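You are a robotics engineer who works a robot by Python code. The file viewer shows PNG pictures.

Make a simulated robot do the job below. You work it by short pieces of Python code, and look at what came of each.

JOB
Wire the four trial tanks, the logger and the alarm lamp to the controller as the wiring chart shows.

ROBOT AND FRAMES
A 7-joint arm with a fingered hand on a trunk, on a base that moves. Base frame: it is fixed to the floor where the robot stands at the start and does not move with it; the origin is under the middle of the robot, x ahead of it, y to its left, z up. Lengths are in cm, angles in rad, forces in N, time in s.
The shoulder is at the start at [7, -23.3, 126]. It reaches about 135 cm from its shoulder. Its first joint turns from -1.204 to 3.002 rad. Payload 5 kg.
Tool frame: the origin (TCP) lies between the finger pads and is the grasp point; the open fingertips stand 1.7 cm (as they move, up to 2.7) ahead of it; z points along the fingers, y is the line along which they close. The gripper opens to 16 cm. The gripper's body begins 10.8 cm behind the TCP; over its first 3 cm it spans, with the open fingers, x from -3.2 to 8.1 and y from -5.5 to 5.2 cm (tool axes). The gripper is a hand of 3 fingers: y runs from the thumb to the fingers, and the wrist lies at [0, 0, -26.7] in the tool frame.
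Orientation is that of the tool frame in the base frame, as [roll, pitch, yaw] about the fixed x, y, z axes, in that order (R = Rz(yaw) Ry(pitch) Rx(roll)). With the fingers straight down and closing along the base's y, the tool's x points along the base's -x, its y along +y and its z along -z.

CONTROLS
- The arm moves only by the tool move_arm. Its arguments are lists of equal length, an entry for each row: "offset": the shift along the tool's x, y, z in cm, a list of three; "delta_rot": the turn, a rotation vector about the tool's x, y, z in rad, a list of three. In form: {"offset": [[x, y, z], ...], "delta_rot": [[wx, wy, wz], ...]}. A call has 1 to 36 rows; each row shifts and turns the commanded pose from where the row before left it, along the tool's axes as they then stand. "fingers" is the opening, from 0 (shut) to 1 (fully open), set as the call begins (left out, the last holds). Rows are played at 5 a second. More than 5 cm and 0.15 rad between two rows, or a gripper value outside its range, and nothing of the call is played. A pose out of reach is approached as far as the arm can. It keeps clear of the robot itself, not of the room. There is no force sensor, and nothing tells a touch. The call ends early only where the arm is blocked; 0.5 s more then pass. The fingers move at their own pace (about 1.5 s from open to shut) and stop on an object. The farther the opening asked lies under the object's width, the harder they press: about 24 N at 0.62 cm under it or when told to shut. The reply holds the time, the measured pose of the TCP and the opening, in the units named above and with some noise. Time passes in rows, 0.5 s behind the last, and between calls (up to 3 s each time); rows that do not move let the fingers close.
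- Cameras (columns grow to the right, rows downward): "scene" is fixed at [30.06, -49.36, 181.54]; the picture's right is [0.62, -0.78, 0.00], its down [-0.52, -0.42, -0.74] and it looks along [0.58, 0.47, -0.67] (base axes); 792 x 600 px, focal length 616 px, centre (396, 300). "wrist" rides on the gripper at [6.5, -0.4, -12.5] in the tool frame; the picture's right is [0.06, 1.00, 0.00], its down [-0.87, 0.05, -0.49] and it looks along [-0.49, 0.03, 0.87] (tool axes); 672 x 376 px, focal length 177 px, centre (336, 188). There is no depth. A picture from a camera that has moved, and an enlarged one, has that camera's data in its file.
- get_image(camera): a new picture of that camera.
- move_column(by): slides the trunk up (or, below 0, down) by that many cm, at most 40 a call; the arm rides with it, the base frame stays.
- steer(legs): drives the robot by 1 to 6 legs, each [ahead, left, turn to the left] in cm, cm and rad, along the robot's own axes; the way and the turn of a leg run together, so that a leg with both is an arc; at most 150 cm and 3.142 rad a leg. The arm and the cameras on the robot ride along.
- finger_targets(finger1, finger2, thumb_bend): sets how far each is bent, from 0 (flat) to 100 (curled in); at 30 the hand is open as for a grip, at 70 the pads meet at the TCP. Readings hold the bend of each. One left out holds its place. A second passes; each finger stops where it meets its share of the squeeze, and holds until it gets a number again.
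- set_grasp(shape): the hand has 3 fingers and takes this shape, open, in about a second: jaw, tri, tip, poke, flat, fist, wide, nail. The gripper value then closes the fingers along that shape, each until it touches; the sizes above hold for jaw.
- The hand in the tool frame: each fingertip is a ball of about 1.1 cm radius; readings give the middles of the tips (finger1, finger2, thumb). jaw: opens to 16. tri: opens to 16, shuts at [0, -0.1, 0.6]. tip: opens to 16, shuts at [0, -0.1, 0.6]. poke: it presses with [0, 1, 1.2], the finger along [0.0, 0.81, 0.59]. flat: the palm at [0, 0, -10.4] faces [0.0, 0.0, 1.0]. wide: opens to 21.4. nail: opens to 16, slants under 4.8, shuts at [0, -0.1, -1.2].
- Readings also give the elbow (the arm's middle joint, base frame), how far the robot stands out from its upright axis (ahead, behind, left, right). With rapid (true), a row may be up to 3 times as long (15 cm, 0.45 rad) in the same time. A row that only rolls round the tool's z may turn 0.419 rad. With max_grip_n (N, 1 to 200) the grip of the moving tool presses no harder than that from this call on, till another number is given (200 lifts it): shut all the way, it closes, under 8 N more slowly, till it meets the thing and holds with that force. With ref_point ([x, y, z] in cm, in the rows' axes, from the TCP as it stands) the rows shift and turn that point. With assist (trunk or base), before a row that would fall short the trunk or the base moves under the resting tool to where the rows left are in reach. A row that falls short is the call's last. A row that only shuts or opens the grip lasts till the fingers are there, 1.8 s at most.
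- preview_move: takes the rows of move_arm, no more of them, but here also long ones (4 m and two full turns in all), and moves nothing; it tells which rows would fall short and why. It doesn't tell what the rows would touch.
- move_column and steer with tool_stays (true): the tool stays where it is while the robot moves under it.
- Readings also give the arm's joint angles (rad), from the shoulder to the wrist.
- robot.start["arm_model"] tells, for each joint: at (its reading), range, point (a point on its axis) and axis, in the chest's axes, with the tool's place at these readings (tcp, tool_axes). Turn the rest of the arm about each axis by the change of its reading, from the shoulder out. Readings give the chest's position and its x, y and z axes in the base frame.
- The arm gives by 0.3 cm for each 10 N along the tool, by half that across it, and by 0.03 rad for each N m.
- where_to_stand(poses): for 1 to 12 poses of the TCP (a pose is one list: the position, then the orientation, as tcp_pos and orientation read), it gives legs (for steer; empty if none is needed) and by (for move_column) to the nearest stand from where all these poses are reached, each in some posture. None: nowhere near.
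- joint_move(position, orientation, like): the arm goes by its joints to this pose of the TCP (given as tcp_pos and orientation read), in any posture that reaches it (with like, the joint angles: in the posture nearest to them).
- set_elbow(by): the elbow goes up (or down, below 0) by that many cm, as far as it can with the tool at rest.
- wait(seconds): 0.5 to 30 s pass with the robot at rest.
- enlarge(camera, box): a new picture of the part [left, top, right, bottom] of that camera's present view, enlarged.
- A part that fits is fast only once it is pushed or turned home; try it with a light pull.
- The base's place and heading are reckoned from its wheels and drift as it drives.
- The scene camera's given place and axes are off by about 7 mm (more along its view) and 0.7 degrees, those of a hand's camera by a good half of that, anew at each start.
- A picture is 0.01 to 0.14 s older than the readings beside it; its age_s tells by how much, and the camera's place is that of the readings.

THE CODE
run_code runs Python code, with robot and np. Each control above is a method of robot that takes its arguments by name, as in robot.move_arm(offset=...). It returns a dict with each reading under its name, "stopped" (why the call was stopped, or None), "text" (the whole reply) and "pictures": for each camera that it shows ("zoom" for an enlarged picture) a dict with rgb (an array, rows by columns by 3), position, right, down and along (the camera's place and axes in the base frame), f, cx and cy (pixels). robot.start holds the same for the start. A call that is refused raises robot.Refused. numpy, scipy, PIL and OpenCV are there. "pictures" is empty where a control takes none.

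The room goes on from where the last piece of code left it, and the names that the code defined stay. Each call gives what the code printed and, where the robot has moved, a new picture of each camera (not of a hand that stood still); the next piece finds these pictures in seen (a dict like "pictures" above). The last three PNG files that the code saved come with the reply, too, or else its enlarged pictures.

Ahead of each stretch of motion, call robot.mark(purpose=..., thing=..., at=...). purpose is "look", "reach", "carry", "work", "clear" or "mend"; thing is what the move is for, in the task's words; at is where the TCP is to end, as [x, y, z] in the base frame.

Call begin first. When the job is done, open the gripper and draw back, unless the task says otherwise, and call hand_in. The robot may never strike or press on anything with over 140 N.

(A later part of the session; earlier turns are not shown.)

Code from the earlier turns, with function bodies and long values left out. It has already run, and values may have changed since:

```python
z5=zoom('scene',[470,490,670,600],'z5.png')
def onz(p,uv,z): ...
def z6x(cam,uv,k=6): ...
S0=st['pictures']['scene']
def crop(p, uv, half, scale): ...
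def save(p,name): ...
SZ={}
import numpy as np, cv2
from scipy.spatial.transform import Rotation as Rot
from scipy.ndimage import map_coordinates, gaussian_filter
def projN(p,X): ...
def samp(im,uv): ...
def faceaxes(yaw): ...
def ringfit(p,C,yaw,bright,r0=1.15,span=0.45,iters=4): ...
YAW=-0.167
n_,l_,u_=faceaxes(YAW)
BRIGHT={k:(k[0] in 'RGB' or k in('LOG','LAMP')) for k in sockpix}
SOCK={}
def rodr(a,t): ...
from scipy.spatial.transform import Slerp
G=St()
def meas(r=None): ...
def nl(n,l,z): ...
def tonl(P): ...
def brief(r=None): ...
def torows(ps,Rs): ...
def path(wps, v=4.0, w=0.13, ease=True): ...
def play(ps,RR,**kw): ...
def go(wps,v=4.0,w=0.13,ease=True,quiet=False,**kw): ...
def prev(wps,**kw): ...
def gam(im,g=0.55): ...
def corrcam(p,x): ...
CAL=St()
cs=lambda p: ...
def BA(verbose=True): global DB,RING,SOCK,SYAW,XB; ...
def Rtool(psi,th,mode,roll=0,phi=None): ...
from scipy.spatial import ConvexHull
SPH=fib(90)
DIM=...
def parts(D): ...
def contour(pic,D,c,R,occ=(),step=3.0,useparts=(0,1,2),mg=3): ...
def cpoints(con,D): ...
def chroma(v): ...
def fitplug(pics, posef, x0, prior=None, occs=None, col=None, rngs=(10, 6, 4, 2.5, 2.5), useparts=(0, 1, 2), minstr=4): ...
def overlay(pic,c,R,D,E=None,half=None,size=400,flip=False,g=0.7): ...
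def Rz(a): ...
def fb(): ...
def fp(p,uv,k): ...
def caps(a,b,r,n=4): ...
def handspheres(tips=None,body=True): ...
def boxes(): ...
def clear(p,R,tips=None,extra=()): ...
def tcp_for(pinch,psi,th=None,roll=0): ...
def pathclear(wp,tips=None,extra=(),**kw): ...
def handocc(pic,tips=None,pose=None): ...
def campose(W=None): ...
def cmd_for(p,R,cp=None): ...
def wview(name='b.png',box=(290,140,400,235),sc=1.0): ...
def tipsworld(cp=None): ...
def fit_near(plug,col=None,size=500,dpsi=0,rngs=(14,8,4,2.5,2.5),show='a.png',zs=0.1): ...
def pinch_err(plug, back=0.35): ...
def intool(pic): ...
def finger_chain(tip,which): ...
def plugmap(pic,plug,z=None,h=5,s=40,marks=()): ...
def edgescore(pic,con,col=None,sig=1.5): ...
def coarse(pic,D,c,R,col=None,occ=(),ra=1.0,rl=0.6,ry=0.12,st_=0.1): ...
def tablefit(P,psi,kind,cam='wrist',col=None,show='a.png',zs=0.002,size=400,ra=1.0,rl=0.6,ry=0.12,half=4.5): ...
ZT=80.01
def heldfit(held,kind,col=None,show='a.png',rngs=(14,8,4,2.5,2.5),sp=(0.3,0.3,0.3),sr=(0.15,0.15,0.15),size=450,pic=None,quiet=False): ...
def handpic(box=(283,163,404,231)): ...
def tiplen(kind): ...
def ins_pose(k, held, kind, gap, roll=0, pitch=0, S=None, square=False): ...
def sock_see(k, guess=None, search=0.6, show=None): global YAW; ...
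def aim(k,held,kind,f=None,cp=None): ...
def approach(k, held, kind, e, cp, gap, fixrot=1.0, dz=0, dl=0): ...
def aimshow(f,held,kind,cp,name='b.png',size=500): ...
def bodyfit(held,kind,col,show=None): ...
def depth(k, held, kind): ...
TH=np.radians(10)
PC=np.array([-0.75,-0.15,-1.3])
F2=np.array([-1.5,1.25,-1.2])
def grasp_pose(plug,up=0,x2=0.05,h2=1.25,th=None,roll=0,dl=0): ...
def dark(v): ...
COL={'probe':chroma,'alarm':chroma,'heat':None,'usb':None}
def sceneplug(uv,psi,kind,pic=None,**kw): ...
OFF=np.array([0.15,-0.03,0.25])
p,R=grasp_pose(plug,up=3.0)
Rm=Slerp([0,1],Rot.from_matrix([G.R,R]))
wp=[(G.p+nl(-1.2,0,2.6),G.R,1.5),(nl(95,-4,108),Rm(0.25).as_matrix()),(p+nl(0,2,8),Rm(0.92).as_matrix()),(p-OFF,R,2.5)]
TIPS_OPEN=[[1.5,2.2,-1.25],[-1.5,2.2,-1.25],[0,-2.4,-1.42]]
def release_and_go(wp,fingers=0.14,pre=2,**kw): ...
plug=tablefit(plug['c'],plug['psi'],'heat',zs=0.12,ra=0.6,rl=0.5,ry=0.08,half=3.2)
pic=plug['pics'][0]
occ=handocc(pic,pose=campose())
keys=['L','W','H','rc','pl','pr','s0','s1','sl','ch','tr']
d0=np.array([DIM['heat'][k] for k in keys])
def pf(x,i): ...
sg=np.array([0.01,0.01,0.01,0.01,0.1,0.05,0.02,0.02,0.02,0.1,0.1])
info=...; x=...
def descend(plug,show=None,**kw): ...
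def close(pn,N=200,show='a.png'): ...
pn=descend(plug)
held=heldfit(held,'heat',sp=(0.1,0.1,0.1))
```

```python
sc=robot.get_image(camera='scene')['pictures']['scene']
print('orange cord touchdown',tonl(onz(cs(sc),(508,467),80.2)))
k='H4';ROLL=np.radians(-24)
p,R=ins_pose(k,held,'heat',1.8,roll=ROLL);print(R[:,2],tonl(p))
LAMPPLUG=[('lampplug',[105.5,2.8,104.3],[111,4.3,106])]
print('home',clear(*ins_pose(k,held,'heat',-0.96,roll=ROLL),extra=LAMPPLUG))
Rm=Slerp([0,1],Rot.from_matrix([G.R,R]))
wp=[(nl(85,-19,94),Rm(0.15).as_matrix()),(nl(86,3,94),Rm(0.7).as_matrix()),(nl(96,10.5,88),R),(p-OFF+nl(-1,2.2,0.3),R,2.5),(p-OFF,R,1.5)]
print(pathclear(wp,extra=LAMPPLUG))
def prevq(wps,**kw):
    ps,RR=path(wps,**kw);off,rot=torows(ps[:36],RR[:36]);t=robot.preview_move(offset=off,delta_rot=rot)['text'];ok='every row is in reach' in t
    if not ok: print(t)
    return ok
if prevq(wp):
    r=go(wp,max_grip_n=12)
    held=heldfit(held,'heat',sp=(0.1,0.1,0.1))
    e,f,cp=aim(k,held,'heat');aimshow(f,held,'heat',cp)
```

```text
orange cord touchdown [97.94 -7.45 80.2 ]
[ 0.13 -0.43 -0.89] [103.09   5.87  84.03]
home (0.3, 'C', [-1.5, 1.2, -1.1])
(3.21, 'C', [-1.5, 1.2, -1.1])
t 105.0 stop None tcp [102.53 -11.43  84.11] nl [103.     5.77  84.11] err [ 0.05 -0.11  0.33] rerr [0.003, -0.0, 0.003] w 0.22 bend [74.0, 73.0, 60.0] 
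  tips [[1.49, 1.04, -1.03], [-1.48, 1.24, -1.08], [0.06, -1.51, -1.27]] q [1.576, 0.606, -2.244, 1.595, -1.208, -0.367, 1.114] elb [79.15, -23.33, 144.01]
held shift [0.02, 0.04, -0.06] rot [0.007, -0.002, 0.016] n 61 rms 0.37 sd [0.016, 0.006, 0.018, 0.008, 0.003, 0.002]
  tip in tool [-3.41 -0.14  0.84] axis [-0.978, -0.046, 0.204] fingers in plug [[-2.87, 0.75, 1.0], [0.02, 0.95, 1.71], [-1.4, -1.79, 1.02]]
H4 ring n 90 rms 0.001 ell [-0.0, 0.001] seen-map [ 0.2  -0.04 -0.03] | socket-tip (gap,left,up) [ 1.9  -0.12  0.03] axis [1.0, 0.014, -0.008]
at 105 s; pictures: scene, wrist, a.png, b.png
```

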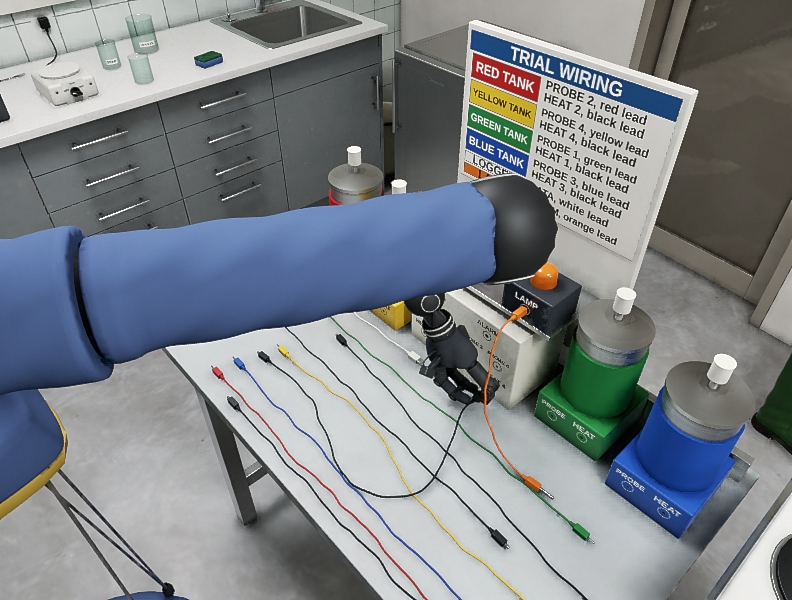

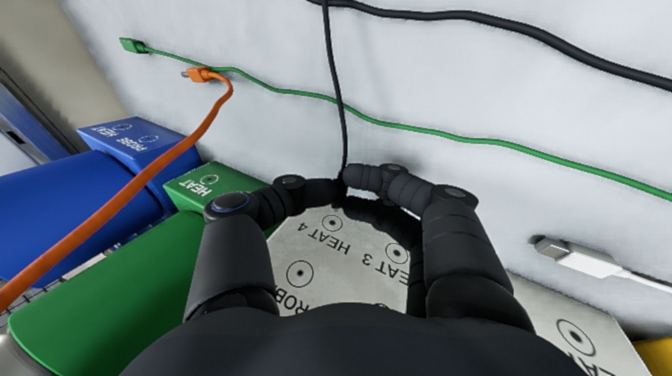

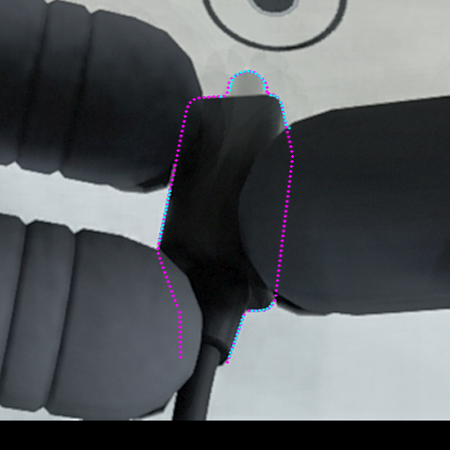

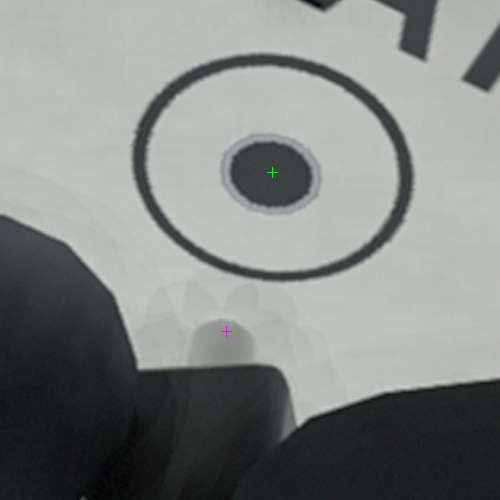

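```python
def enter(k,held,kind,e,cp,depth=0.4,fixrot=0.8,dz=0,dl=0):
    n=faceaxes(SYAW[k])[0]
    T1=approach(k,held,kind,e,cp,min(0.5,e[0]*0.5),fixrot,dz,dl);T2=approach(k,held,kind,e,cp,-depth,fixrot,dz,dl)
    robot.mark(purpose='work',thing='plug into '+NAME[k],at=list(T2[0]))
    return go([(T1[0],T1[1],0.6),(T2[0],T2[1],0.3)],w=0.03)
NAME={'RP':'red tank PROBE','RH':'red tank HEAT','YP':'yellow tank PROBE','YH':'yellow tank HEAT','GP':'green tank PROBE','GH':'green tank HEAT','BP':'blue tank PROBE','BH':'blue tank HEAT','LOG':'LOGGER','LAMP':'LAMP','DATA':'DATA','ALARM':'ALARM'}
for i in '1234': NAME['P'+i]='PROBE '+i;NAME['H'+i]='HEAT '+i
def look(k,held,kind,name='a.png'):
    h=bodyfit(held,kind,COL[kind]);e,f,cp=aim(k,h,kind)
    pic=handpic((283,168,404,236));q=intool(pic);im=gam(pic['rgb'],0.6).copy()
    con=contour(q,DIM[kind],h[0],h[1],step=6,mg=0,useparts=(0,2))
    for u,v in con[:,4:6]: cv2.circle(im,(int(u),int(v)),0,(255,0,255),-1)
    if name: save(im[::-1,::-1][:,130:580],name)
    print('  fingers in plug',((np.array(G.r['fingertips'])-h[0])@h[1]).round(2).tolist())
    return h,e,f,cp
r=enter(k,held,'heat',e,cp)
h,e,f,cp=look(k,held,'heat')
```

```text
t 106.7 stop None tcp [104.67 -11.91  84.02] nl [105.19   5.65  84.02] err [-0.06 -0.1   0.23] rerr [-0.005, 0.003, 0.007] w 0.24 bend [74.0, 73.0, 60.0] 
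  tips [[1.49, 1.04, -1.03], [-1.5, 1.31, -1.04], [0.02, -1.36, -1.27]] q [1.578, 0.586, -2.253, 1.538, -1.196, -0.342, 1.087] elb [79.67, -22.06, 143.75]
body shift [-0.06, 0.03, -0.0] rot [0.079, 0.011, 0.033] n 44 rms 0.28
H4 ring n 41 rms 0.002 ell [] seen-map [ 0.09 -0.17 -0.07] | socket-tip (gap,left,up) [-0.2   0.02  0.11] axis [0.999, 0.028, -0.032]
  fingers in plug [[-2.79, 0.89, 0.91], [0.12, 1.12, 1.61], [-1.37, -1.54, 1.18]]
at 107 s; pictures: scene, wrist, a.png
```

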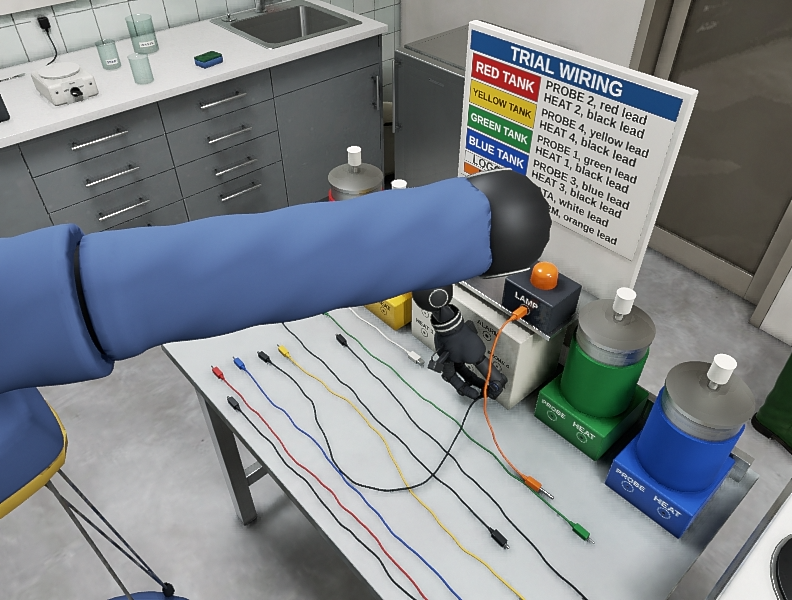

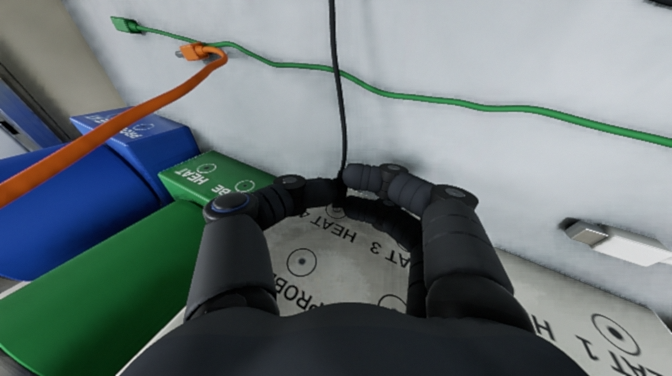

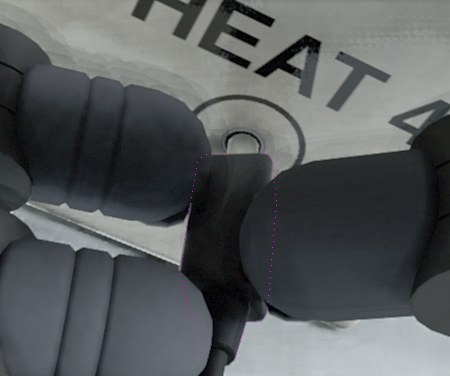

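```python
def press(k,kind,e,over=0.3,dz=0,dl=0):
    n,l,u=faceaxes(SYAW[k]);d=DIM[kind]['pl']+e[0]+over
    robot.mark(purpose='work',thing='press the plug home in '+NAME[k],at=list(G.p+d*n))
    ps,RR=path([(G.p+d*n+dz*u+dl*l,G.R)],v=0.28)
    r=play([G.p]+ps,[G.R]+RR,max_grip_n=200);brief();return r
r=press(k,'heat',e,dz=0.04)
h,e,f,cp=look(k,h,'heat')
```

```text
t 108.2 stop None tcp [105.49 -11.99  84.12] nl [106.02   5.71  84.12] err [-0.29  0.01  0.29] rerr [-0.001, 0.004, 0.004] w 0.06 bend [74.0, 73.0, 60.0] 
  tips [[1.49, 1.04, -1.03], [-1.5, 1.31, -1.04], [0.02, -1.36, -1.27]] q [1.573, 0.579, -2.248, 1.511, -1.192, -0.332, 1.068] elb [79.47, -21.81, 143.48]
body shift [-0.01, 0.02, -0.01] rot [0.002, 0.007, -0.006] n 43 rms 0.31
H4 ring n 25 rms 0.003 ell [] seen-map [ 0.24 -0.24 -0.16] | socket-tip (gap,left,up) [-0.8  -0.07 -0.07] axis [0.999, 0.019, -0.036]
  fingers in plug [[-2.79, 0.85, 0.9], [0.12, 1.1, 1.62], [-1.36, -1.57, 1.19]]
at 108 s; pictures: scene, wrist, a.png
```

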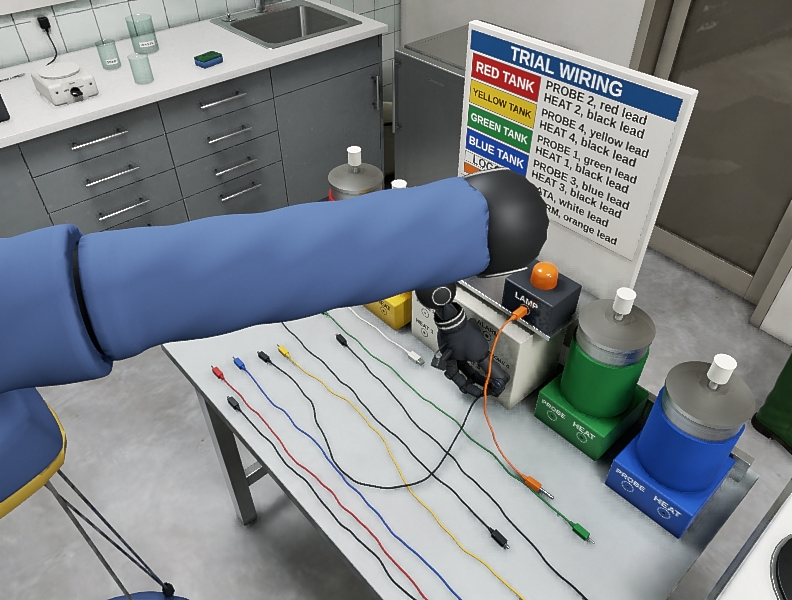

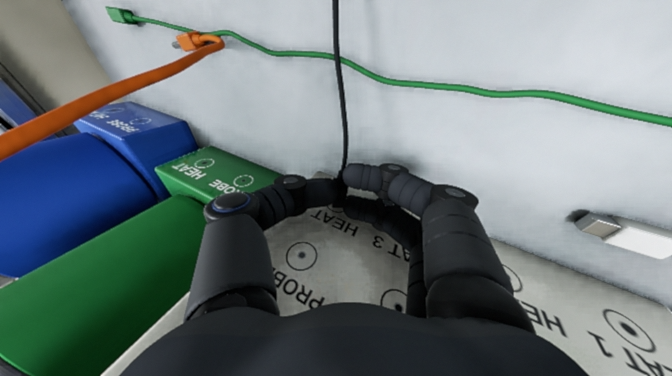

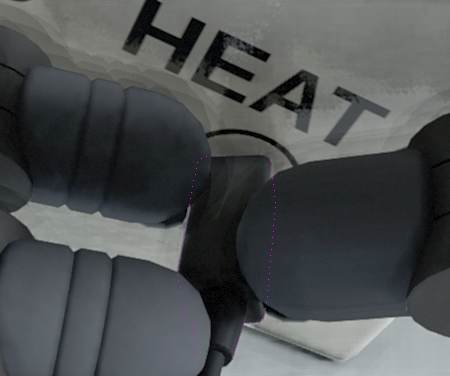

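```python
KIND={k:('probe' if 'P' in k and k!='LAMP' else 'heat') for k in NAME};KIND.update(LAMP='alarm',ALARM='alarm',LOG='usb',DATA='usb')
SREF={k:ringfit(cs(SZ[k]),SOCK[k],SYAW[k],BRIGHT[k],r0=1.05)['C'] for k in SZ};CS0=CAL.s.copy()
def sceneseat(k,show=False):
    kind=KIND[k];D=DIM[kind];n,l,u=faceaxes(SYAW[k]);pic=corrcam(z6x('scene',projN(corrcam(S0,CS0),SREF[k])),CS0);B=np.c_[n,l,u];best=None
    pf=lambda x,i:(SREF[k]-n*(D['L']/2+x[0])+B@[0,x[4],x[5]],B@Rot.from_rotvec(x[1:4]).as_matrix(),D)
    cand=[]
    for g in np.arange(0,0.8,0.1):
        for ro in np.arange(-0.75,0.8,0.15) if kind!='usb' else [0]:
            x=np.array([g,ro,0,0,0,0]);c,R,_=pf(x,0);con=contour(pic,D,c,R,step=3,useparts=(0,2));cand.append((edgescore(pic,con,COL[kind],1.0)/len(con),g,ro))
    s,g,ro=max(cand)
    x,info=fitplug([pic],pf,[g,ro,0,0,0,0],prior=lambda x:x[2:]/[0.02,0.02,0.01,0.01],col=COL[kind],rngs=(3,2.5,2),useparts=(0,2))
    print(k,'gap %.2f roll %.2f pitch %.3f yaw %.3f n %d rms %.2f'%(*x[:4],info['n'],info['rms']))
    c,R,_=pf(x,0);q=crop(pic,projN(pic,c),70,2.2);im=gam(q['rgb'],0.7).copy()
    for uu,vv in contour(q,D,c,R,step=5,mg=0,useparts=(0,2))[:,4:6]: cv2.circle(im,(int(uu),int(vv)),0,(255,0,255),-1)
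    cv2.putText(im,k,(4,20),0,0.7,(255,0,255),2)
    if show: save(im,show)
    return im
sceneseat('LAMP','b.png')
def seatgap(k,h,kind,f,cp):
    # gap between body and panel if the ring's centre lies on the plug's axis
    a=cp[1]@h[1][:,0];front=cp[0]+cp[1]@h[0]+a*DIM[kind]['L']/2;d=f['C']-f['o'];d/=np.linalg.norm(d)
    s=np.linalg.lstsq(np.c_[a,-d],f['o']-front,rcond=None)[0];print('  GAP %.2f'%s[0]);return s[0]
seatgap(k,h,'heat',f,cp)
def pull(k,h,kind,name='a.png',back=0.75):
    n=faceaxes(SYAW[k])[0];robot.mark(purpose='work',thing='light pull on the plug in '+NAME[k],at=list(G.p-back*n))
    play([G.p-n*back*t for t in(0.25,0.5,0.5,0.75,1)],[G.R]*5,max_grip_n=4);brief()
    h,e,f,cp=look(k,(h[0]+0.25*h[1][:,0],h[1]),kind,name);return h,seatgap(k,h,kind,f,cp)
h,g=pull(k,h,'heat')
```

```text
LAMP gap 0.01 roll -0.19 pitch -0.016 yaw 0.009 n 74 rms 0.48
  GAP 0.04
t 109.6 stop None tcp [105.44 -11.93  84.14] nl [105.96   5.76  84.14] err [ 0.4  -0.07  0.31] rerr [-0.001, 0.002, 0.005] w 0.21 bend [74.0, 73.0, 60.0] 
  tips [[1.5, 1.02, -1.18], [-1.5, 1.31, -1.04], [0.02, -1.36, -1.27]] q [1.574, 0.585, -2.246, 1.525, -1.196, -0.34, 1.079] elb [79.66, -21.94, 144.02]
body shift [-0.1, -0.04, -0.03] rot [0.002, 0.008, -0.0] n 42 rms 0.32
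H4 ring n 28 rms 0.003 ell [] seen-map [ 0.27 -0.07 -0.09] | socket-tip (gap,left,up) [-0.74 -0.08 -0.1 ] axis [0.999, 0.015, -0.037]
  fingers in plug [[-2.99, 0.86, 1.04], [-0.05, 1.15, 1.64], [-1.52, -1.52, 1.21]]
  GAP 0.07
at 110 s; pictures: scene, wrist, b.png, a.png
```

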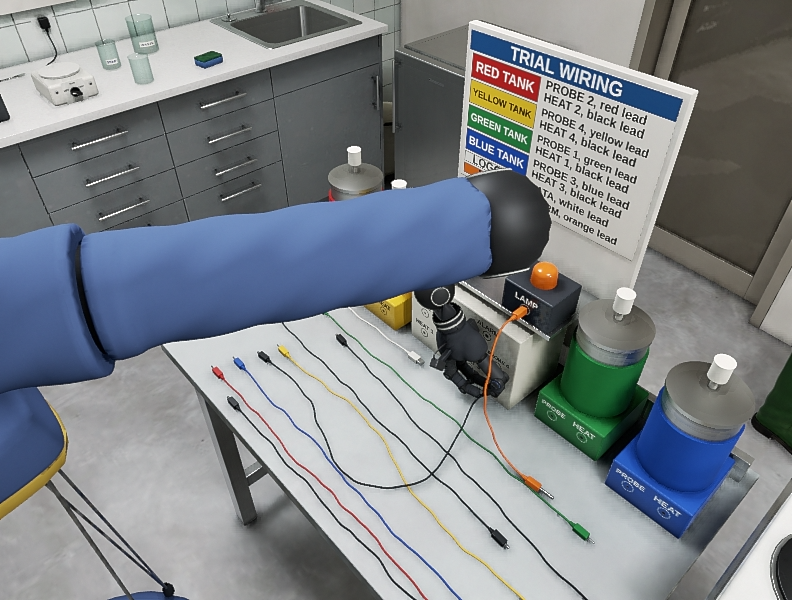

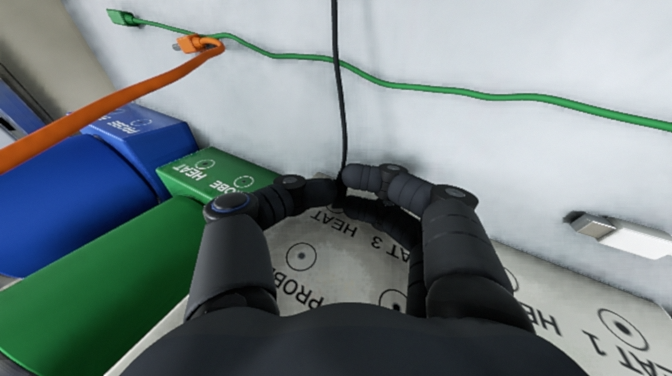

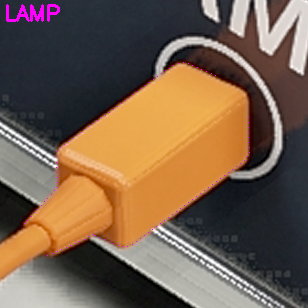

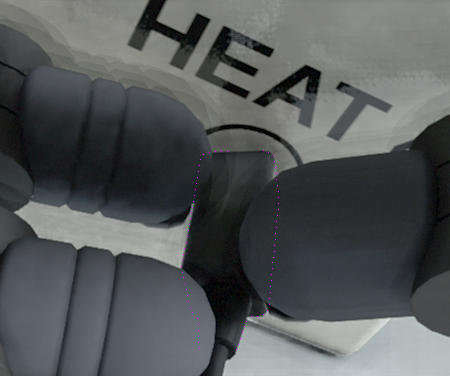

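```python
def slerpR(R0,R1,t): return Slerp([0,1],Rot.from_matrix([R0,R1]))(t).as_matrix()
def pick(plug,N=12,show='a.png',ra=0.6,rl=0.5,ry=0.08,**kw):
    # from the hover: measure, go down, shut
    p2=tablefit(plug['c'],plug['psi'],plug['kind'],col=COL[plug['kind']],zs=0.12,ra=ra,rl=rl,ry=ry,half=3.2,show=None)
    assert abs(p2['c'][2]-80.6)<0.3 and np.linalg.norm(p2['c']-plug['c'])<1.0,'fit doubtful'
    pn=descend(p2,**kw)
    T=(tipsworld()-pn['c'])@Rz(pn['psi'])
    assert -0.25<T[1][0]<0.3 and 0.95<T[1][2]<1.55 and abs(T[1][1]+T[2][1])<0.9,'stance doubtful'
    return close(pn,N,show)
def leave(dn=-1.0,dz=2.8):
    return (G.p+dn*n_-G.R[:,2]*dz,G.R,1.5)
plug=sceneplug((115,354),YAW-np.pi/2-0.1,'heat',pic=z5,ry=0.2,show=None)
p,R=grasp_pose(plug,up=3.0)
wp=[leave(),(nl(93,7,93),slerpR(G.R,R,0.25)),(p+nl(0,3,5),slerpR(G.R,R,0.92)),(p-OFF,R,2.5)]
print(pathclear(wp,TIPS_OPEN,extra=LAMPPLUG))
assert prevq(wp)
robot.mark(purpose='reach',thing='black lead for HEAT 2, right plug',at=list(grasp_pose(plug)[0]))
r=release_and_go(wp)
sceneseat('H4','b.png')
held=pick(plug)
```

```text
plug [81.806, -29.887, -1.776, 80.61] nl [ 85.64 -15.87  80.61] n 123 rms 0.24 sdz 0.00
(0.7, 'C', [-1.5, 2.2, -1.2])
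t 115.0 stop None tcp [ 82.08 -29.09  83.46] nl [ 85.77 -15.04  83.46] err [ 0.17 -0.24  0.26] rerr [-0.003, 0.004, 0.005] w 1.99 bend [70.0, 69.0, 55.0] 
  tips [[1.54, 2.01, -1.26], [-1.51, 2.13, -1.12], [-0.01, -2.28, -1.29]] q [1.593, 1.178, -2.197, 1.836, -1.117, -0.267, 2.272] elb [55.44, -43.92, 143.44]
H4 gap 0.69 roll 0.82 pitch 0.000 yaw -0.006 n 4 rms 0.15
plug [81.822, -30.056, -1.777, 80.429] nl [ 85.68 -16.04  80.43] n 161 rms 0.30 sdz 0.03
fit [81.669, -30.049, -1.778, 80.623] 150 0.28 [0.002, 0.023, 0.001, 0.023]
tips in plug frame [[-3.12, 1.79, 0.77], [-0.14, 2.32, 1.15], [-1.04, -2.25, 1.16]]
t 117.6 bend [74.0, 73.0, 59.0] tips [[1.46, 1.1, -1.13], [-1.52, 1.32, -1.26], [0.03, -1.55, -1.25]] w 0.47
held shift [0.12, 0.08, -0.1] rot [-0.016, -0.004, 0.021] n 78 rms 0.33 sd [0.014, 0.003, 0.016, 0.005, 0.003, 0.001]
  tip in tool [-3.55 -0.36  0.54] axis [-0.979, -0.113, 0.168] fingers in plug [[-3.0, 0.87, 0.79], [-0.13, 1.42, 1.42], [-1.32, -1.61, 1.17]]
at 118 s; pictures: scene, wrist, b.png, a.png
```

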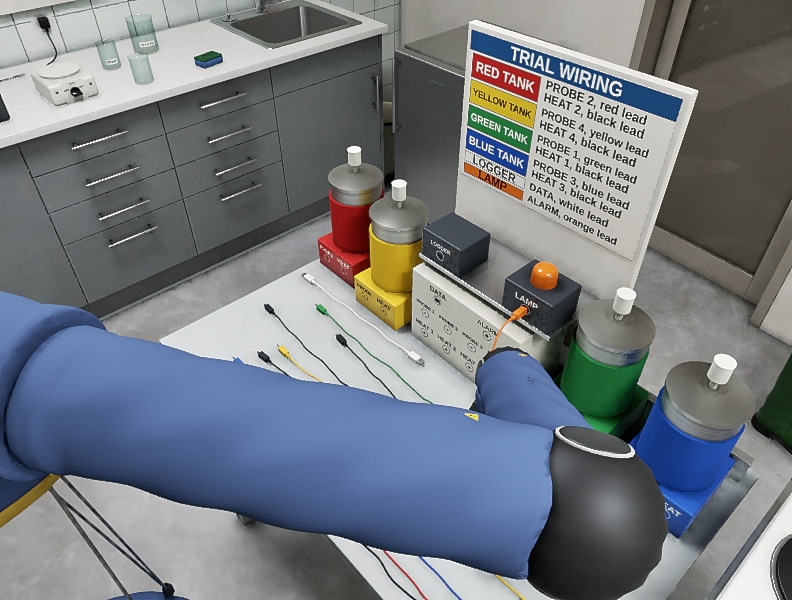

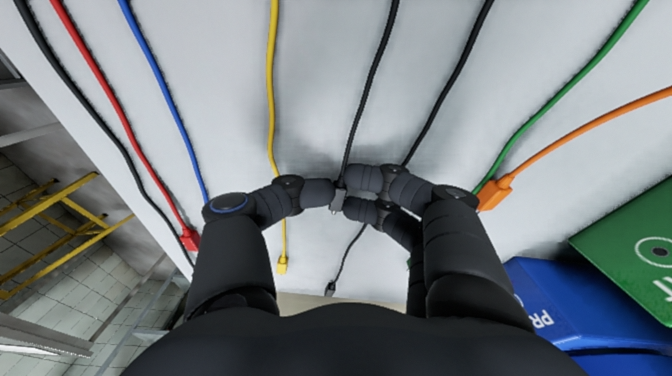

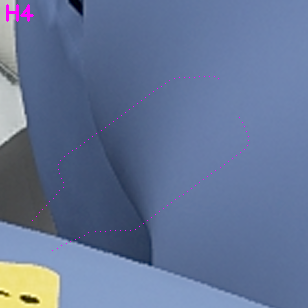

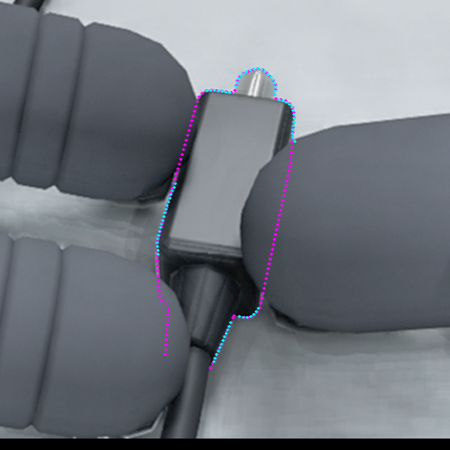

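```python
def carry(k,held,kind,vias,what,roll=0,gap=1.8,side=0,extra=(),pitch=0,square=False,v=4.0,show='a.png'):
    # vias: (n,l,z,share of the turn)
    p,R=ins_pose(k,held,kind,gap,roll=np.radians(roll),pitch=pitch,square=square)
    print('home',clear(*ins_pose(k,held,kind,-DIM[kind]['pl'],roll=np.radians(roll),pitch=pitch,square=square),extra=extra))
    wp=[(G.p+2.2*u_,G.R,1.3)]+[(nl(*x[:3]),slerpR(G.R,R,x[3])) for x in vias]+[(p-OFF+nl(-2.5,side,0.8),R,3),(p-OFF,R,1.5)]
    pc=pathclear(wp,extra=extra,v=v);print('path',pc);assert pc[0]>0.5
    assert prevq(wp,v=v)
    robot.mark(purpose='carry',thing=what+' to '+NAME[k],at=list(p))
    go(wp,v=v)
    held=heldfit(held,kind,col=COL[kind],sp=(0.1,0.1,0.1),sr=(0.15,0.1,0.1),show=show)
    e,f,cp=aim(k,held,kind);return held,e,f,cp
def plugin(k,held,kind,e,f,cp,depth=0.4,over=0.3):
    assert f['n']>=70 and abs(e[1])<0.7 and abs(e[2])<0.7,'aim doubtful'
    enter(k,held,kind,e,cp,depth=depth)
    h,e,f,cp=look(k,held,kind,'b.png');g=seatgap(k,h,kind,f,cp);pl=DIM[kind]['pl']
    slip=(held[0]-h[0])@held[1][:,0]
    assert g<pl-0.12 and slip<0.22 and abs(e[1])<0.2,'pin has not entered'
    press(k,kind,[g-pl],over=over)
    h,e,f,cp=look(k,h,kind,None);g=seatgap(k,h,kind,f,cp)
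    assert g<0.14,'not home'
    h,g=pull(k,h,kind,'c.png');return h,g
k='H2'
held,e,f,cp=carry(k,held,'heat',[(86,-7,93,0.15),(87,14,93,0.7),(95,19.5,88,1)],'black lead')
h,g=plugin(k,held,'heat',e,f,cp)
```

```text
home (0.28, 'C', [-1.5, 1.3, -1.3])
path (3.19, 'C', [-1.5, 1.3, -1.3])
t 122.5 stop None tcp [104.95   2.2   84.06] nl [103.12  19.61  84.06] err [ 0.1  -0.23  0.41] rerr [0.002, -0.003, 0.002] w 0.31 bend [74.0, 73.0, 60.0] 
  tips [[1.43, 1.08, -1.24], [-1.53, 1.27, -1.06], [-0.01, -1.47, -1.33]] q [1.515, 0.682, -2.049, 1.637, -0.983, -0.236, 0.993] elb [76.66, -26.14, 140.95]
held shift [-0.15, -0.07, 0.09] rot [-0.442, -0.076, -0.044] n 51 rms 0.46 sd [0.026, 0.006, 0.037, 0.024, 0.007, 0.004]
  tip in tool [-3.43 -0.48  0.23] axis [-0.987, -0.139, 0.085] fingers in plug [[-2.78, 0.32, 1.31], [0.13, 0.83, 1.64], [-1.01, -1.87, 0.5]]
H2 ring n 90 rms 0.001 ell [-0.001, 0.0] seen-map [ 0.05 -0.12 -0.01] | socket-tip (gap,left,up) [ 2.07  0.11 -0.5 ] axis [0.996, -0.023, 0.085]
t 124.2 stop None tcp [107.1    1.99  83.75] nl [105.28  19.76  83.75] err [-0.17 -0.05  0.37] rerr [-0.004, -0.0, 0.0] w 0.32 bend [74.0, 73.0, 60.0] 
  tips [[1.43, 1.08, -1.24], [-1.53, 1.27, -1.06], [-0.01, -1.47, -1.33]] q [1.527, 0.641, -2.061, 1.532, -1.005, -0.112, 0.939] elb [78.56, -23.8, 141.4]
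body shift [-0.02, 0.11, -0.01] rot [0.269, -0.0, 0.063] n 46 rms 0.42
H2 ring n 79 rms 0.002 ell [0.001, -0.0] seen-map [ 0.07 -0.08  0.02] | socket-tip (gap,left,up) [-0.09 -0.23  0.26] axis [0.998, 0.055, -0.002]
  fingers in plug [[-2.73, 0.72, 1.2], [0.21, 1.12, 1.4], [-1.11, -1.71, 1.01]]
  GAP 1.12
Traceback (most recent call last):
  File "code68", line 25, in <module>
    h,g=plugin(k,held,'heat',e,f,cp)
        ~~~~~~^^^^^^^^^^^^^^^^^^^^^^
  File "code68", line 18, in plugin
    assert g<pl-0.12 and slip<0.22 and abs(e[1])<0.2,'pin has not entered'
           ^^^^^^^^^^^^^^^^^^^^^^^^^^^^^^^^^^^^^^^^^
AssertionError: pin has not entered
at 124 s; pictures: scene, wrist, a.png, b.png
```

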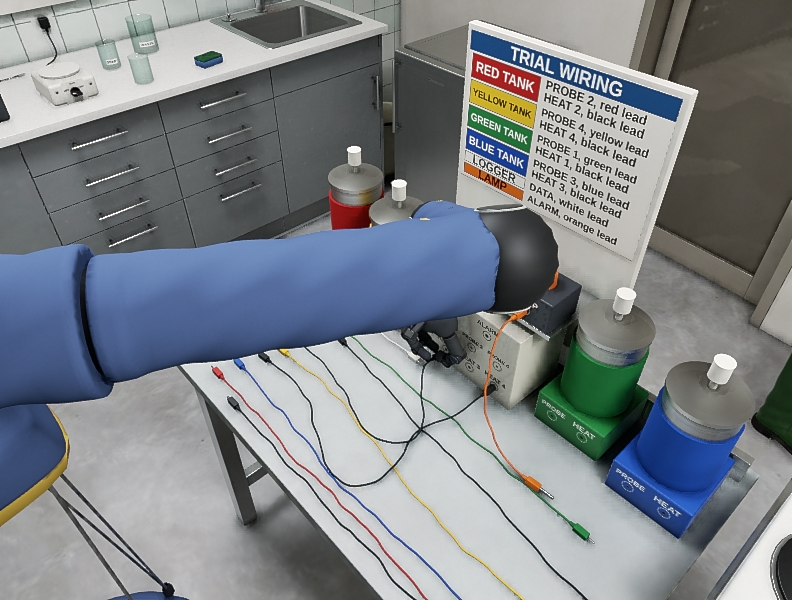

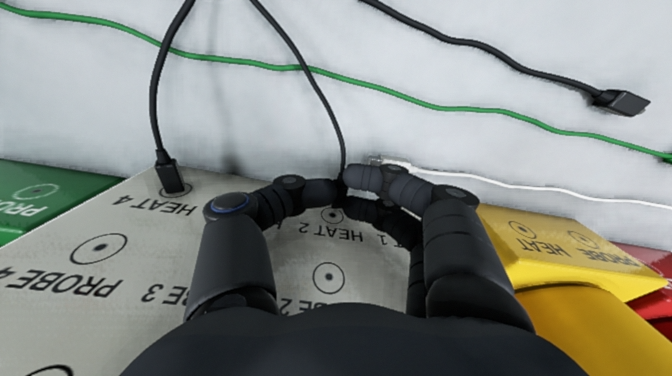

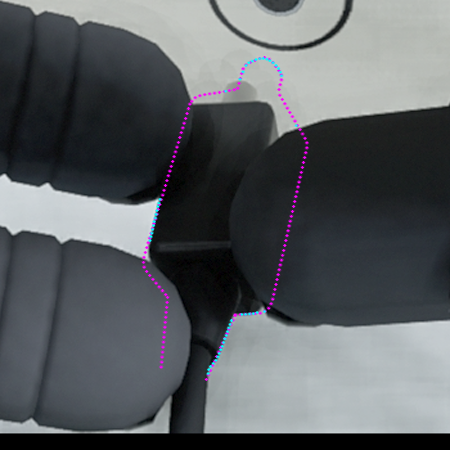

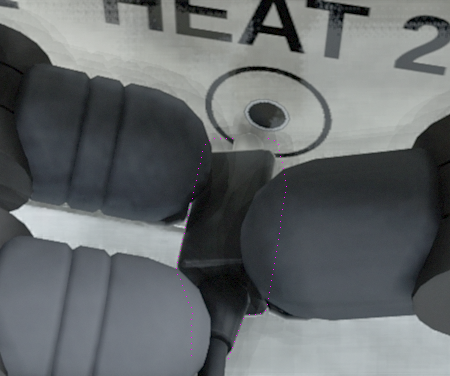

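```python
def handocc(pic,tips=None,pose=None):
    p,R=pose or meas();H=[]
    for t,w in zip(tips or G.r['fingertips'],('f','f','th')):
        a,dj,kn,b=finger_chain(t,w);r=1.17 if w=='th' else 1.0
        H.append(ConvexHull(projN(pic,np.r_[a+SPH*r,dj+SPH*(r+0.15)]@R.T+p)));H.append(ConvexHull(projN(pic,np.r_[dj+SPH*(r+0.3),kn+SPH*(r+0.4)]@R.T+p)))
    return H
RNG=np.random.default_rng(0)
def colfun(kind): return {'heat':dark,'probe':chroma,'alarm':chroma,'usb':None}[kind]
def globalfit(pic,D,c0,R0,occ,col,sig,useparts=(0,1,2)):
    mu=np.zeros(6);S=np.diag(np.array(sig,float)**2);sig=np.array(sig,float)
    for it,sb in enumerate((4,3,2.5,2,1.5,1.2)):
        c=c0+R0@mu[:3];R=R0@Rot.from_rotvec(mu[3:]).as_matrix()
        con=contour(pic,D,c,R,(),step=4,useparts=useparts,mg=1);X=cpoints(con,D);nr=con[:,6:8]
        key='g%.1f'%sb
        if key not in pic: pic[key]=gaussian_filter(255*(pic['rgb']/255.)**0.8,(sb,sb,0))
        if 'mask' not in pic:
            m=np.zeros(pic['rgb'].shape[:2],np.uint8)
            for H in occ: cv2.fillConvexPoly(m,np.round(H.points[H.vertices]).astype(np.int32),1)
            pic['mask']=cv2.dilate(m,np.ones((5,5),np.uint8)).astype(float)
        xs=RNG.multivariate_normal(mu,S,1500);Rs=R0@Rot.from_rotvec(xs[:,3:]).as_matrix();cs_=c0+xs[:,:3]@R0.T
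        uv=projN(pic,np.einsum('kij,nj->kni',Rs,X)+cs_[:,None]);a=samp(pic[key],uv-sb*nr);b=samp(pic[key],uv+sb*nr)
        s=np.linalg.norm(a-b,axis=2)
        if col is not None: m=con[:,0]!=1;s[:,m]=np.clip(col(a[:,m])-col(b[:,m]),0,None)
        vis=1-samp(pic['mask'],uv);s=np.minimum(s,70)**0.75*vis+5*(1-vis)
        sc=s.sum(1)-6*((xs/sig)**2).sum(1);top=xs[np.argsort(-sc)[:60]]
        mu=top.mean(0);S=np.cov(top.T)*1.5+np.diag((0.03*sig)**2)
    return mu
def heldfit(held,kind,col=None,show='a.png',rngs=(4,3,2.5),sp=(0.1,0.1,0.1),sr=(0.15,0.1,0.1),size=450,pic=None,useparts=(0,1,2)):
    pic=intool(pic or handpic());D=DIM[kind];c0,R0=held;col=colfun(kind)
    occ=handocc(pic,pose=(np.zeros(3),np.eye(3)));sig=np.r_[sp,sr]
    mu=globalfit(pic,D,c0,R0,occ,col,sig,useparts)
    pf=lambda x,i:(c0+R0@x[:3],R0@Rot.from_rotvec(x[3:]).as_matrix(),D)
    x,info=fitplug([pic],pf,mu,occs=[occ],col=col,prior=lambda x:0.5*x/sig,rngs=rngs,useparts=useparts)
    c,R,_=pf(x,0);tip=c+R[:,0]*(D['L']/2+D['pl']);G.info=info
    print('held shift',x[:3].round(2).tolist(),'rot',x[3:].round(3).tolist(),'n',info['n'],'rms %.2f'%info['rms'],'tip',tip,'axis',R[:,0].round(3).tolist(),'f2,th',((np.array(G.r['fingertips'][1:])-c)@R).round(2).tolist())
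    if show: save(overlay(pic,c,R,D,E=info['E'][0],size=size,flip=True,half=150),show)
    return (c,R)
def mkheld(c,a,roll):
    a=np.array(a)/np.linalg.norm(a);up=-np.array([0,0,1.]);up-=a*(up@a);up/=np.linalg.norm(up);return np.array(c),np.c_[a,np.cross(up,a),up]@rodr([1,0,0],roll)
a0=np.array([-0.978,-0.07,0.195]);HNOM=mkheld(np.array([-3.45,-0.2,0.75])-2.36*a0,a0,-0.15)
for i in range(2): held=heldfit(HNOM,'heat',sp=(0.15,0.12,0.15))
e,f,cp=aim(k,held,'heat')
```

```text
held shift [-0.18, -0.02, 0.14] rot [0.004, 0.123, 0.052] n 57 rms 0.45 tip [-3.23 -0.11  0.87] axis [-0.947, -0.035, 0.32] f2,th [[0.09, 1.13, 1.43], [-1.34, -1.61, 0.86]]
held shift [-0.19, -0.03, 0.15] rot [-0.004, 0.13, 0.051] n 57 rms 0.48 tip [-3.21 -0.12  0.87] axis [-0.944, -0.037, 0.327] f2,th [[0.09, 1.13, 1.44], [-1.34, -1.61, 0.83]]
H2 ring n 79 rms 0.002 ell [0.001, -0.0] seen-map [ 0.07 -0.08  0.02] | socket-tip (gap,left,up) [ 0.09 -0.32  0.82] axis [0.969, 0.091, -0.228]
at 124 s; pictures: a.png
```

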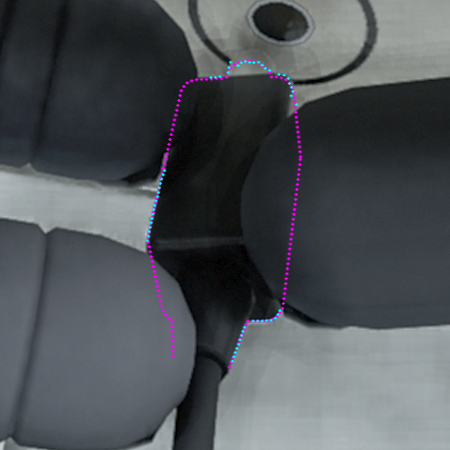

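```python
p,R=ins_pose(k,HNOM,'heat',1.9);T=cmd_for(p,R)
robot.mark(purpose='mend',thing='black plug: back off from HEAT 2 and aim again',at=list(p))
r=go([T],v=0.7,w=0.04)
for i in range(2): held=heldfit(HNOM,'heat',sp=(0.15,0.12,0.15))
e,f,cp=aim(k,held,'heat')
```

```text
t 126.2 stop None tcp [105.34   2.41  84.03] nl [103.47  19.89  84.03] err [ 0.17 -0.04  0.33] rerr [0.003, -0.003, 0.005] w 0.31 bend [74.0, 73.0, 60.0] 
  tips [[1.43, 1.08, -1.24], [-1.53, 1.27, -1.06], [-0.01, -1.47, -1.33]] q [1.52, 0.689, -2.051, 1.651, -0.972, -0.255, 1.04] elb [76.46, -26.4, 141.02]
held shift [-0.0, 0.01, -0.06] rot [-0.077, 0.047, 0.022] n 62 rms 0.32 tip [-3.41 -0.16  0.92] axis [-0.968, -0.056, 0.244] f2,th [[-0.03, 0.97, 1.7], [-1.41, -1.77, 1.0]]
held shift [-0.0, 0.01, -0.06] rot [-0.079, 0.048, 0.022] n 62 rms 0.32 tip [-3.41 -0.16  0.92] axis [-0.968, -0.056, 0.245] f2,th [[-0.03, 0.97, 1.7], [-1.41, -1.77, 1.0]]
H2 ring n 90 rms 0.001 ell [-0.0, 0.0] seen-map [ 0.1  0.  -0.1] | socket-tip (gap,left,up) [ 1.72 -0.16  0.19] axis [0.998, 0.017, -0.054]
at 126 s; pictures: scene, wrist, a.png
```

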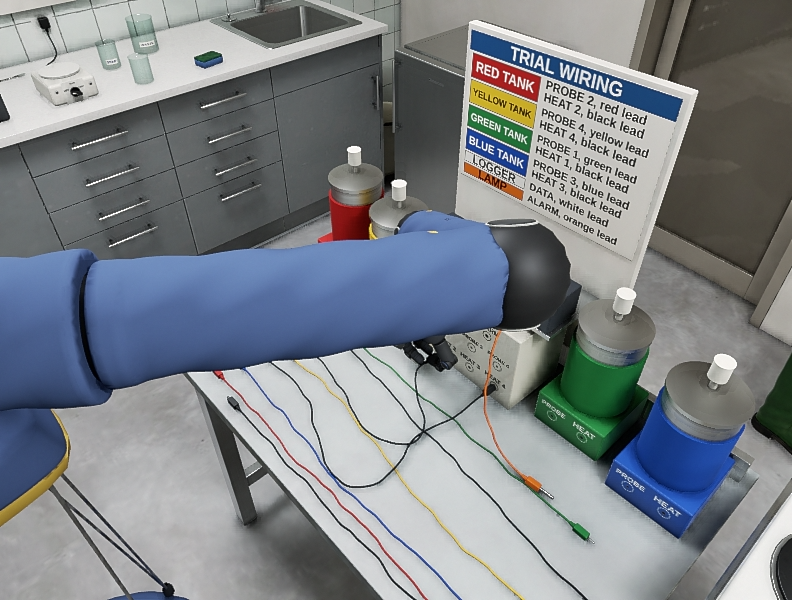

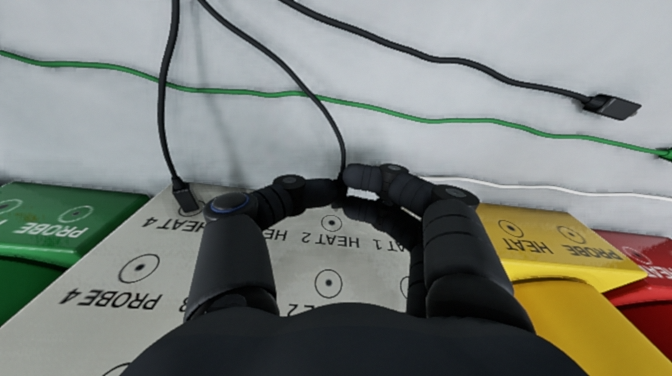

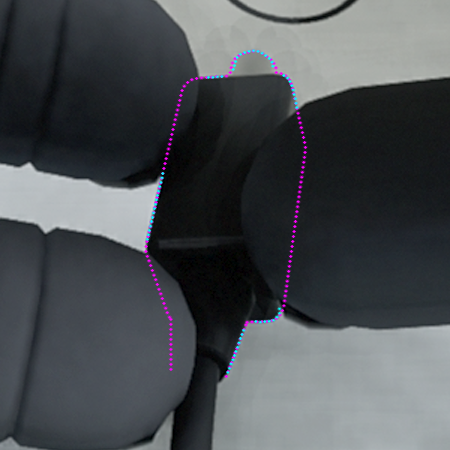

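```python
def bodyfit(held,kind,col=None,show=None):
    return heldfit(held,kind,show=show,sp=(0.25,0.06,0.03),sr=(0.08,0.025,0.04),useparts=(0,2))
def plugin(k,held,kind,e,f,cp,depth=0.4,over=0.3,dz=0):
    assert f['n']>=70 and abs(e[1])<0.7 and abs(e[2])<0.7,'aim doubtful'
    enter(k,held,kind,e,cp,depth=depth,dz=dz)
    h,e,f,cp=look(k,held,kind,'b.png');g=seatgap(k,h,kind,f,cp);pl=DIM[kind]['pl'];G.h=h
    slip=(held[0]-h[0])@held[1][:,0]
    assert g<pl-0.12 and slip<0.22 and abs(e[1])<0.2 and abs(e[2])<0.22,'pin has not entered'
    press(k,kind,[g-pl],over=over)
    h,e,f,cp=look(k,h,kind,None);g=seatgap(k,h,kind,f,cp);G.h=h
    assert g<0.14,'not home'
    h,g=pull(k,h,kind,'c.png');G.h=h;return h,g
def look(k,held,kind,name='a.png'):
    h=bodyfit(held,kind);e,f,cp=aim(k,h,kind)
    if name:
        pic=handpic((283,168,404,236));q=intool(pic);im=gam(pic['rgb'],0.6).copy()
        con=contour(q,DIM[kind],h[0],h[1],step=6,mg=0,useparts=(0,2))
        for u,v in con[:,4:6]: cv2.circle(im,(int(u),int(v)),0,(255,0,255),-1)
        save(im[::-1,::-1][20:,190:510],name)
    return h,e,f,cp
h,g=plugin(k,held,'heat',e,f,cp,dz=-0.04)
```

```text
t 127.8 stop None tcp [107.18   1.95  83.99] nl [105.36  19.74  83.99] err [-0.04 -0.02  0.29] rerr [0.002, -0.004, 0.002] w 0.31 bend [74.0, 73.0, 60.0] 
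  tips [[1.43, 1.08, -1.24], [-1.53, 1.27, -1.06], [-0.01, -1.47, -1.33]] q [1.525, 0.681, -2.068, 1.63, -0.937, -0.284, 1.042] elb [76.74, -25.73, 141.31]
held shift [-0.02, -0.01, 0.01] rot [-0.006, 0.009, 0.002] n 46 rms 0.27 tip [-3.39 -0.17  0.93] axis [-0.966, -0.056, 0.254] f2,th [[-0.02, 0.96, 1.69], [-1.41, -1.77, 0.96]]
H2 ring n 40 rms 0.002 ell [] seen-map [ 0.15 -0.2   0.02] | socket-tip (gap,left,up) [-0.22 -0.    0.11] axis [1.0, -0.001, -0.017]
  GAP 0.86
Traceback (most recent call last):
  File "code71", line 22, in <module>
    h,g=plugin(k,held,'heat',e,f,cp,dz=-0.04)
        ~~~~~~^^^^^^^^^^^^^^^^^^^^^^^^^^^^^^^
  File "code71", line 9, in plugin
    assert g<pl-0.12 and slip<0.22 and abs(e[1])<0.2 and abs(e[2])<0.22,'pin has not entered'
           ^^^^^^^^^^^^^^^^^^^^^^^^^^^^^^^^^^^^^^^^^^^^^^^^^^^^^^^^^^^^
AssertionError: pin has not entered
at 128 s; pictures: scene, wrist, b.png
```

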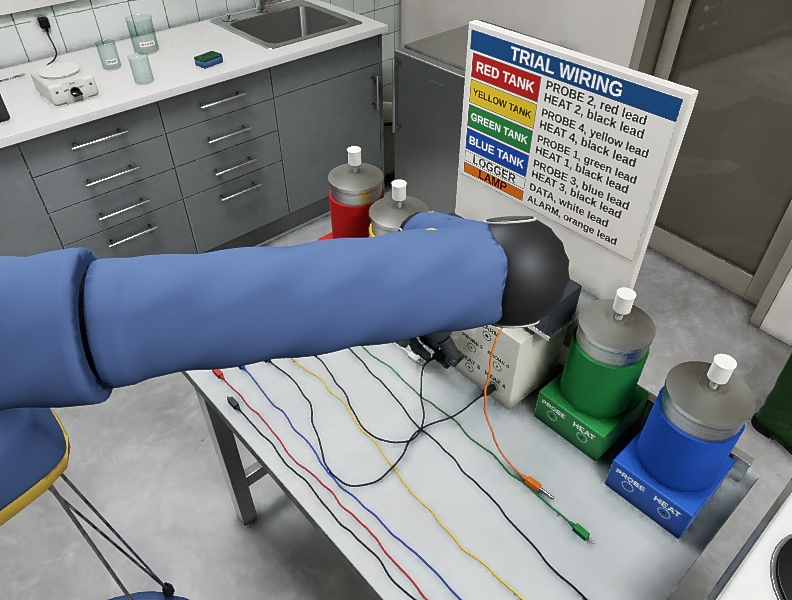

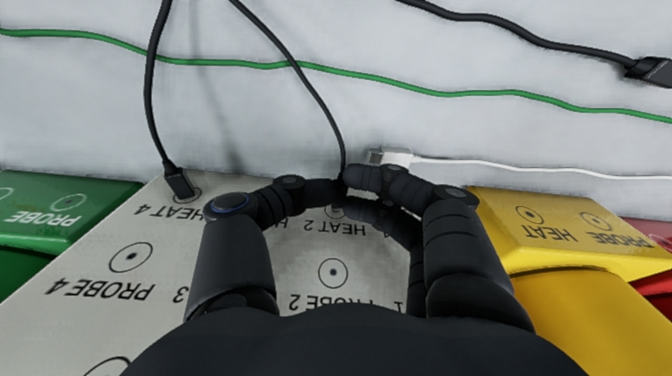

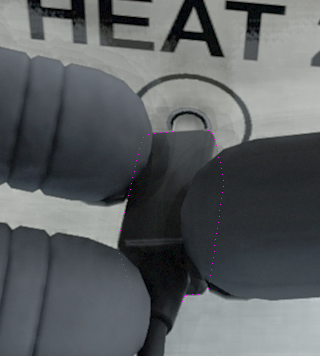

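```python
def finish(k,h,kind,e,over=0.3):
    press(k,kind,e,over=over,dz=0.7*np.clip(e[2],-0.15,0.15),dl=0.7*np.clip(e[1],-0.15,0.15))
    h,e,f,cp=look(k,h,kind,None);g=seatgap(k,h,kind,f,cp);G.h=h
    assert g<0.14,'not home'
    h,g=pull(k,h,kind,'c.png');G.h=h;return h,g
def plugin(k,held,kind,e,f,cp,depth=0.4,over=0.3,dz=0.03):
    assert f['n']>=70 and abs(e[1])<0.7 and abs(e[2])<0.7 and G.info['rms']<0.45,'aim doubtful'
    enter(k,held,kind,e,cp,depth=depth,dz=dz)
    h,e,f,cp=look(k,held,kind,'b.png');G.h=h;G.e=e
    slip=(held[0]-h[0])@held[1][:,0]
    assert e[0]<-0.14 and slip<0.22 and abs(e[1])<0.16 and abs(e[2])<0.18,'pin has not entered'
    return finish(k,h,kind,e,over)
h,g=finish(k,G.h,'heat',[-0.22,0,0.11])
```

```text
t 129.5 stop None tcp [107.96   1.79  84.  ] nl [106.16  19.71  84.  ] err [-0.28  0.01  0.22] rerr [0.002, 0.002, 0.004] w 0.23 bend [74.0, 73.0, 60.0] 
  tips [[1.54, 1.11, -1.13], [-1.5, 1.3, -1.01], [-0.01, -1.33, -1.33]] q [1.524, 0.674, -2.063, 1.606, -0.939, -0.269, 1.028] elb [76.94, -25.83, 140.87]
held shift [-0.01, 0.02, -0.0] rot [0.039, 0.018, 0.013] n 49 rms 0.33 tip [-3.37 -0.12  0.97] axis [-0.961, -0.047, 0.273] f2,th [[-0.04, 1.05, 1.61], [-1.44, -1.59, 1.03]]
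H2 ring n 26 rms 0.002 ell [] seen-map [ 0.25 -0.02 -0.12] | socket-tip (gap,left,up) [-0.89 -0.01  0.01] axis [0.999, 0.013, -0.042]
  GAP 0.04
t 131.0 stop None tcp [107.7    1.73  84.17] nl [105.91  19.61  84.17] err [ 0.19 -0.19  0.39] rerr [0.001, -0.003, 0.005] w 0.24 bend [74.0, 73.0, 60.0] 
  tips [[1.46, 0.93, -1.2], [-1.5, 1.3, -1.01], [-0.01, -1.33, -1.33]] q [1.524, 0.681, -2.061, 1.623, -0.941, -0.281, 1.035] elb [76.93, -26.15, 141.02]
held shift [0.01, -0.01, -0.04] rot [0.02, -0.011, 0.013] n 42 rms 0.25 tip [-3.62 -0.12  1.06] axis [-0.964, -0.032, 0.265] f2,th [[-0.28, 1.09, 1.63], [-1.71, -1.54, 1.12]]
H2 ring n 31 rms 0.002 ell [] seen-map [ 0.18 -0.   -0.05] | socket-tip (gap,left,up) [-0.8  -0.02 -0.05] axis [0.999, 0.025, -0.03]
  GAP 0.08
at 131 s; pictures: scene, wrist, c.png
```

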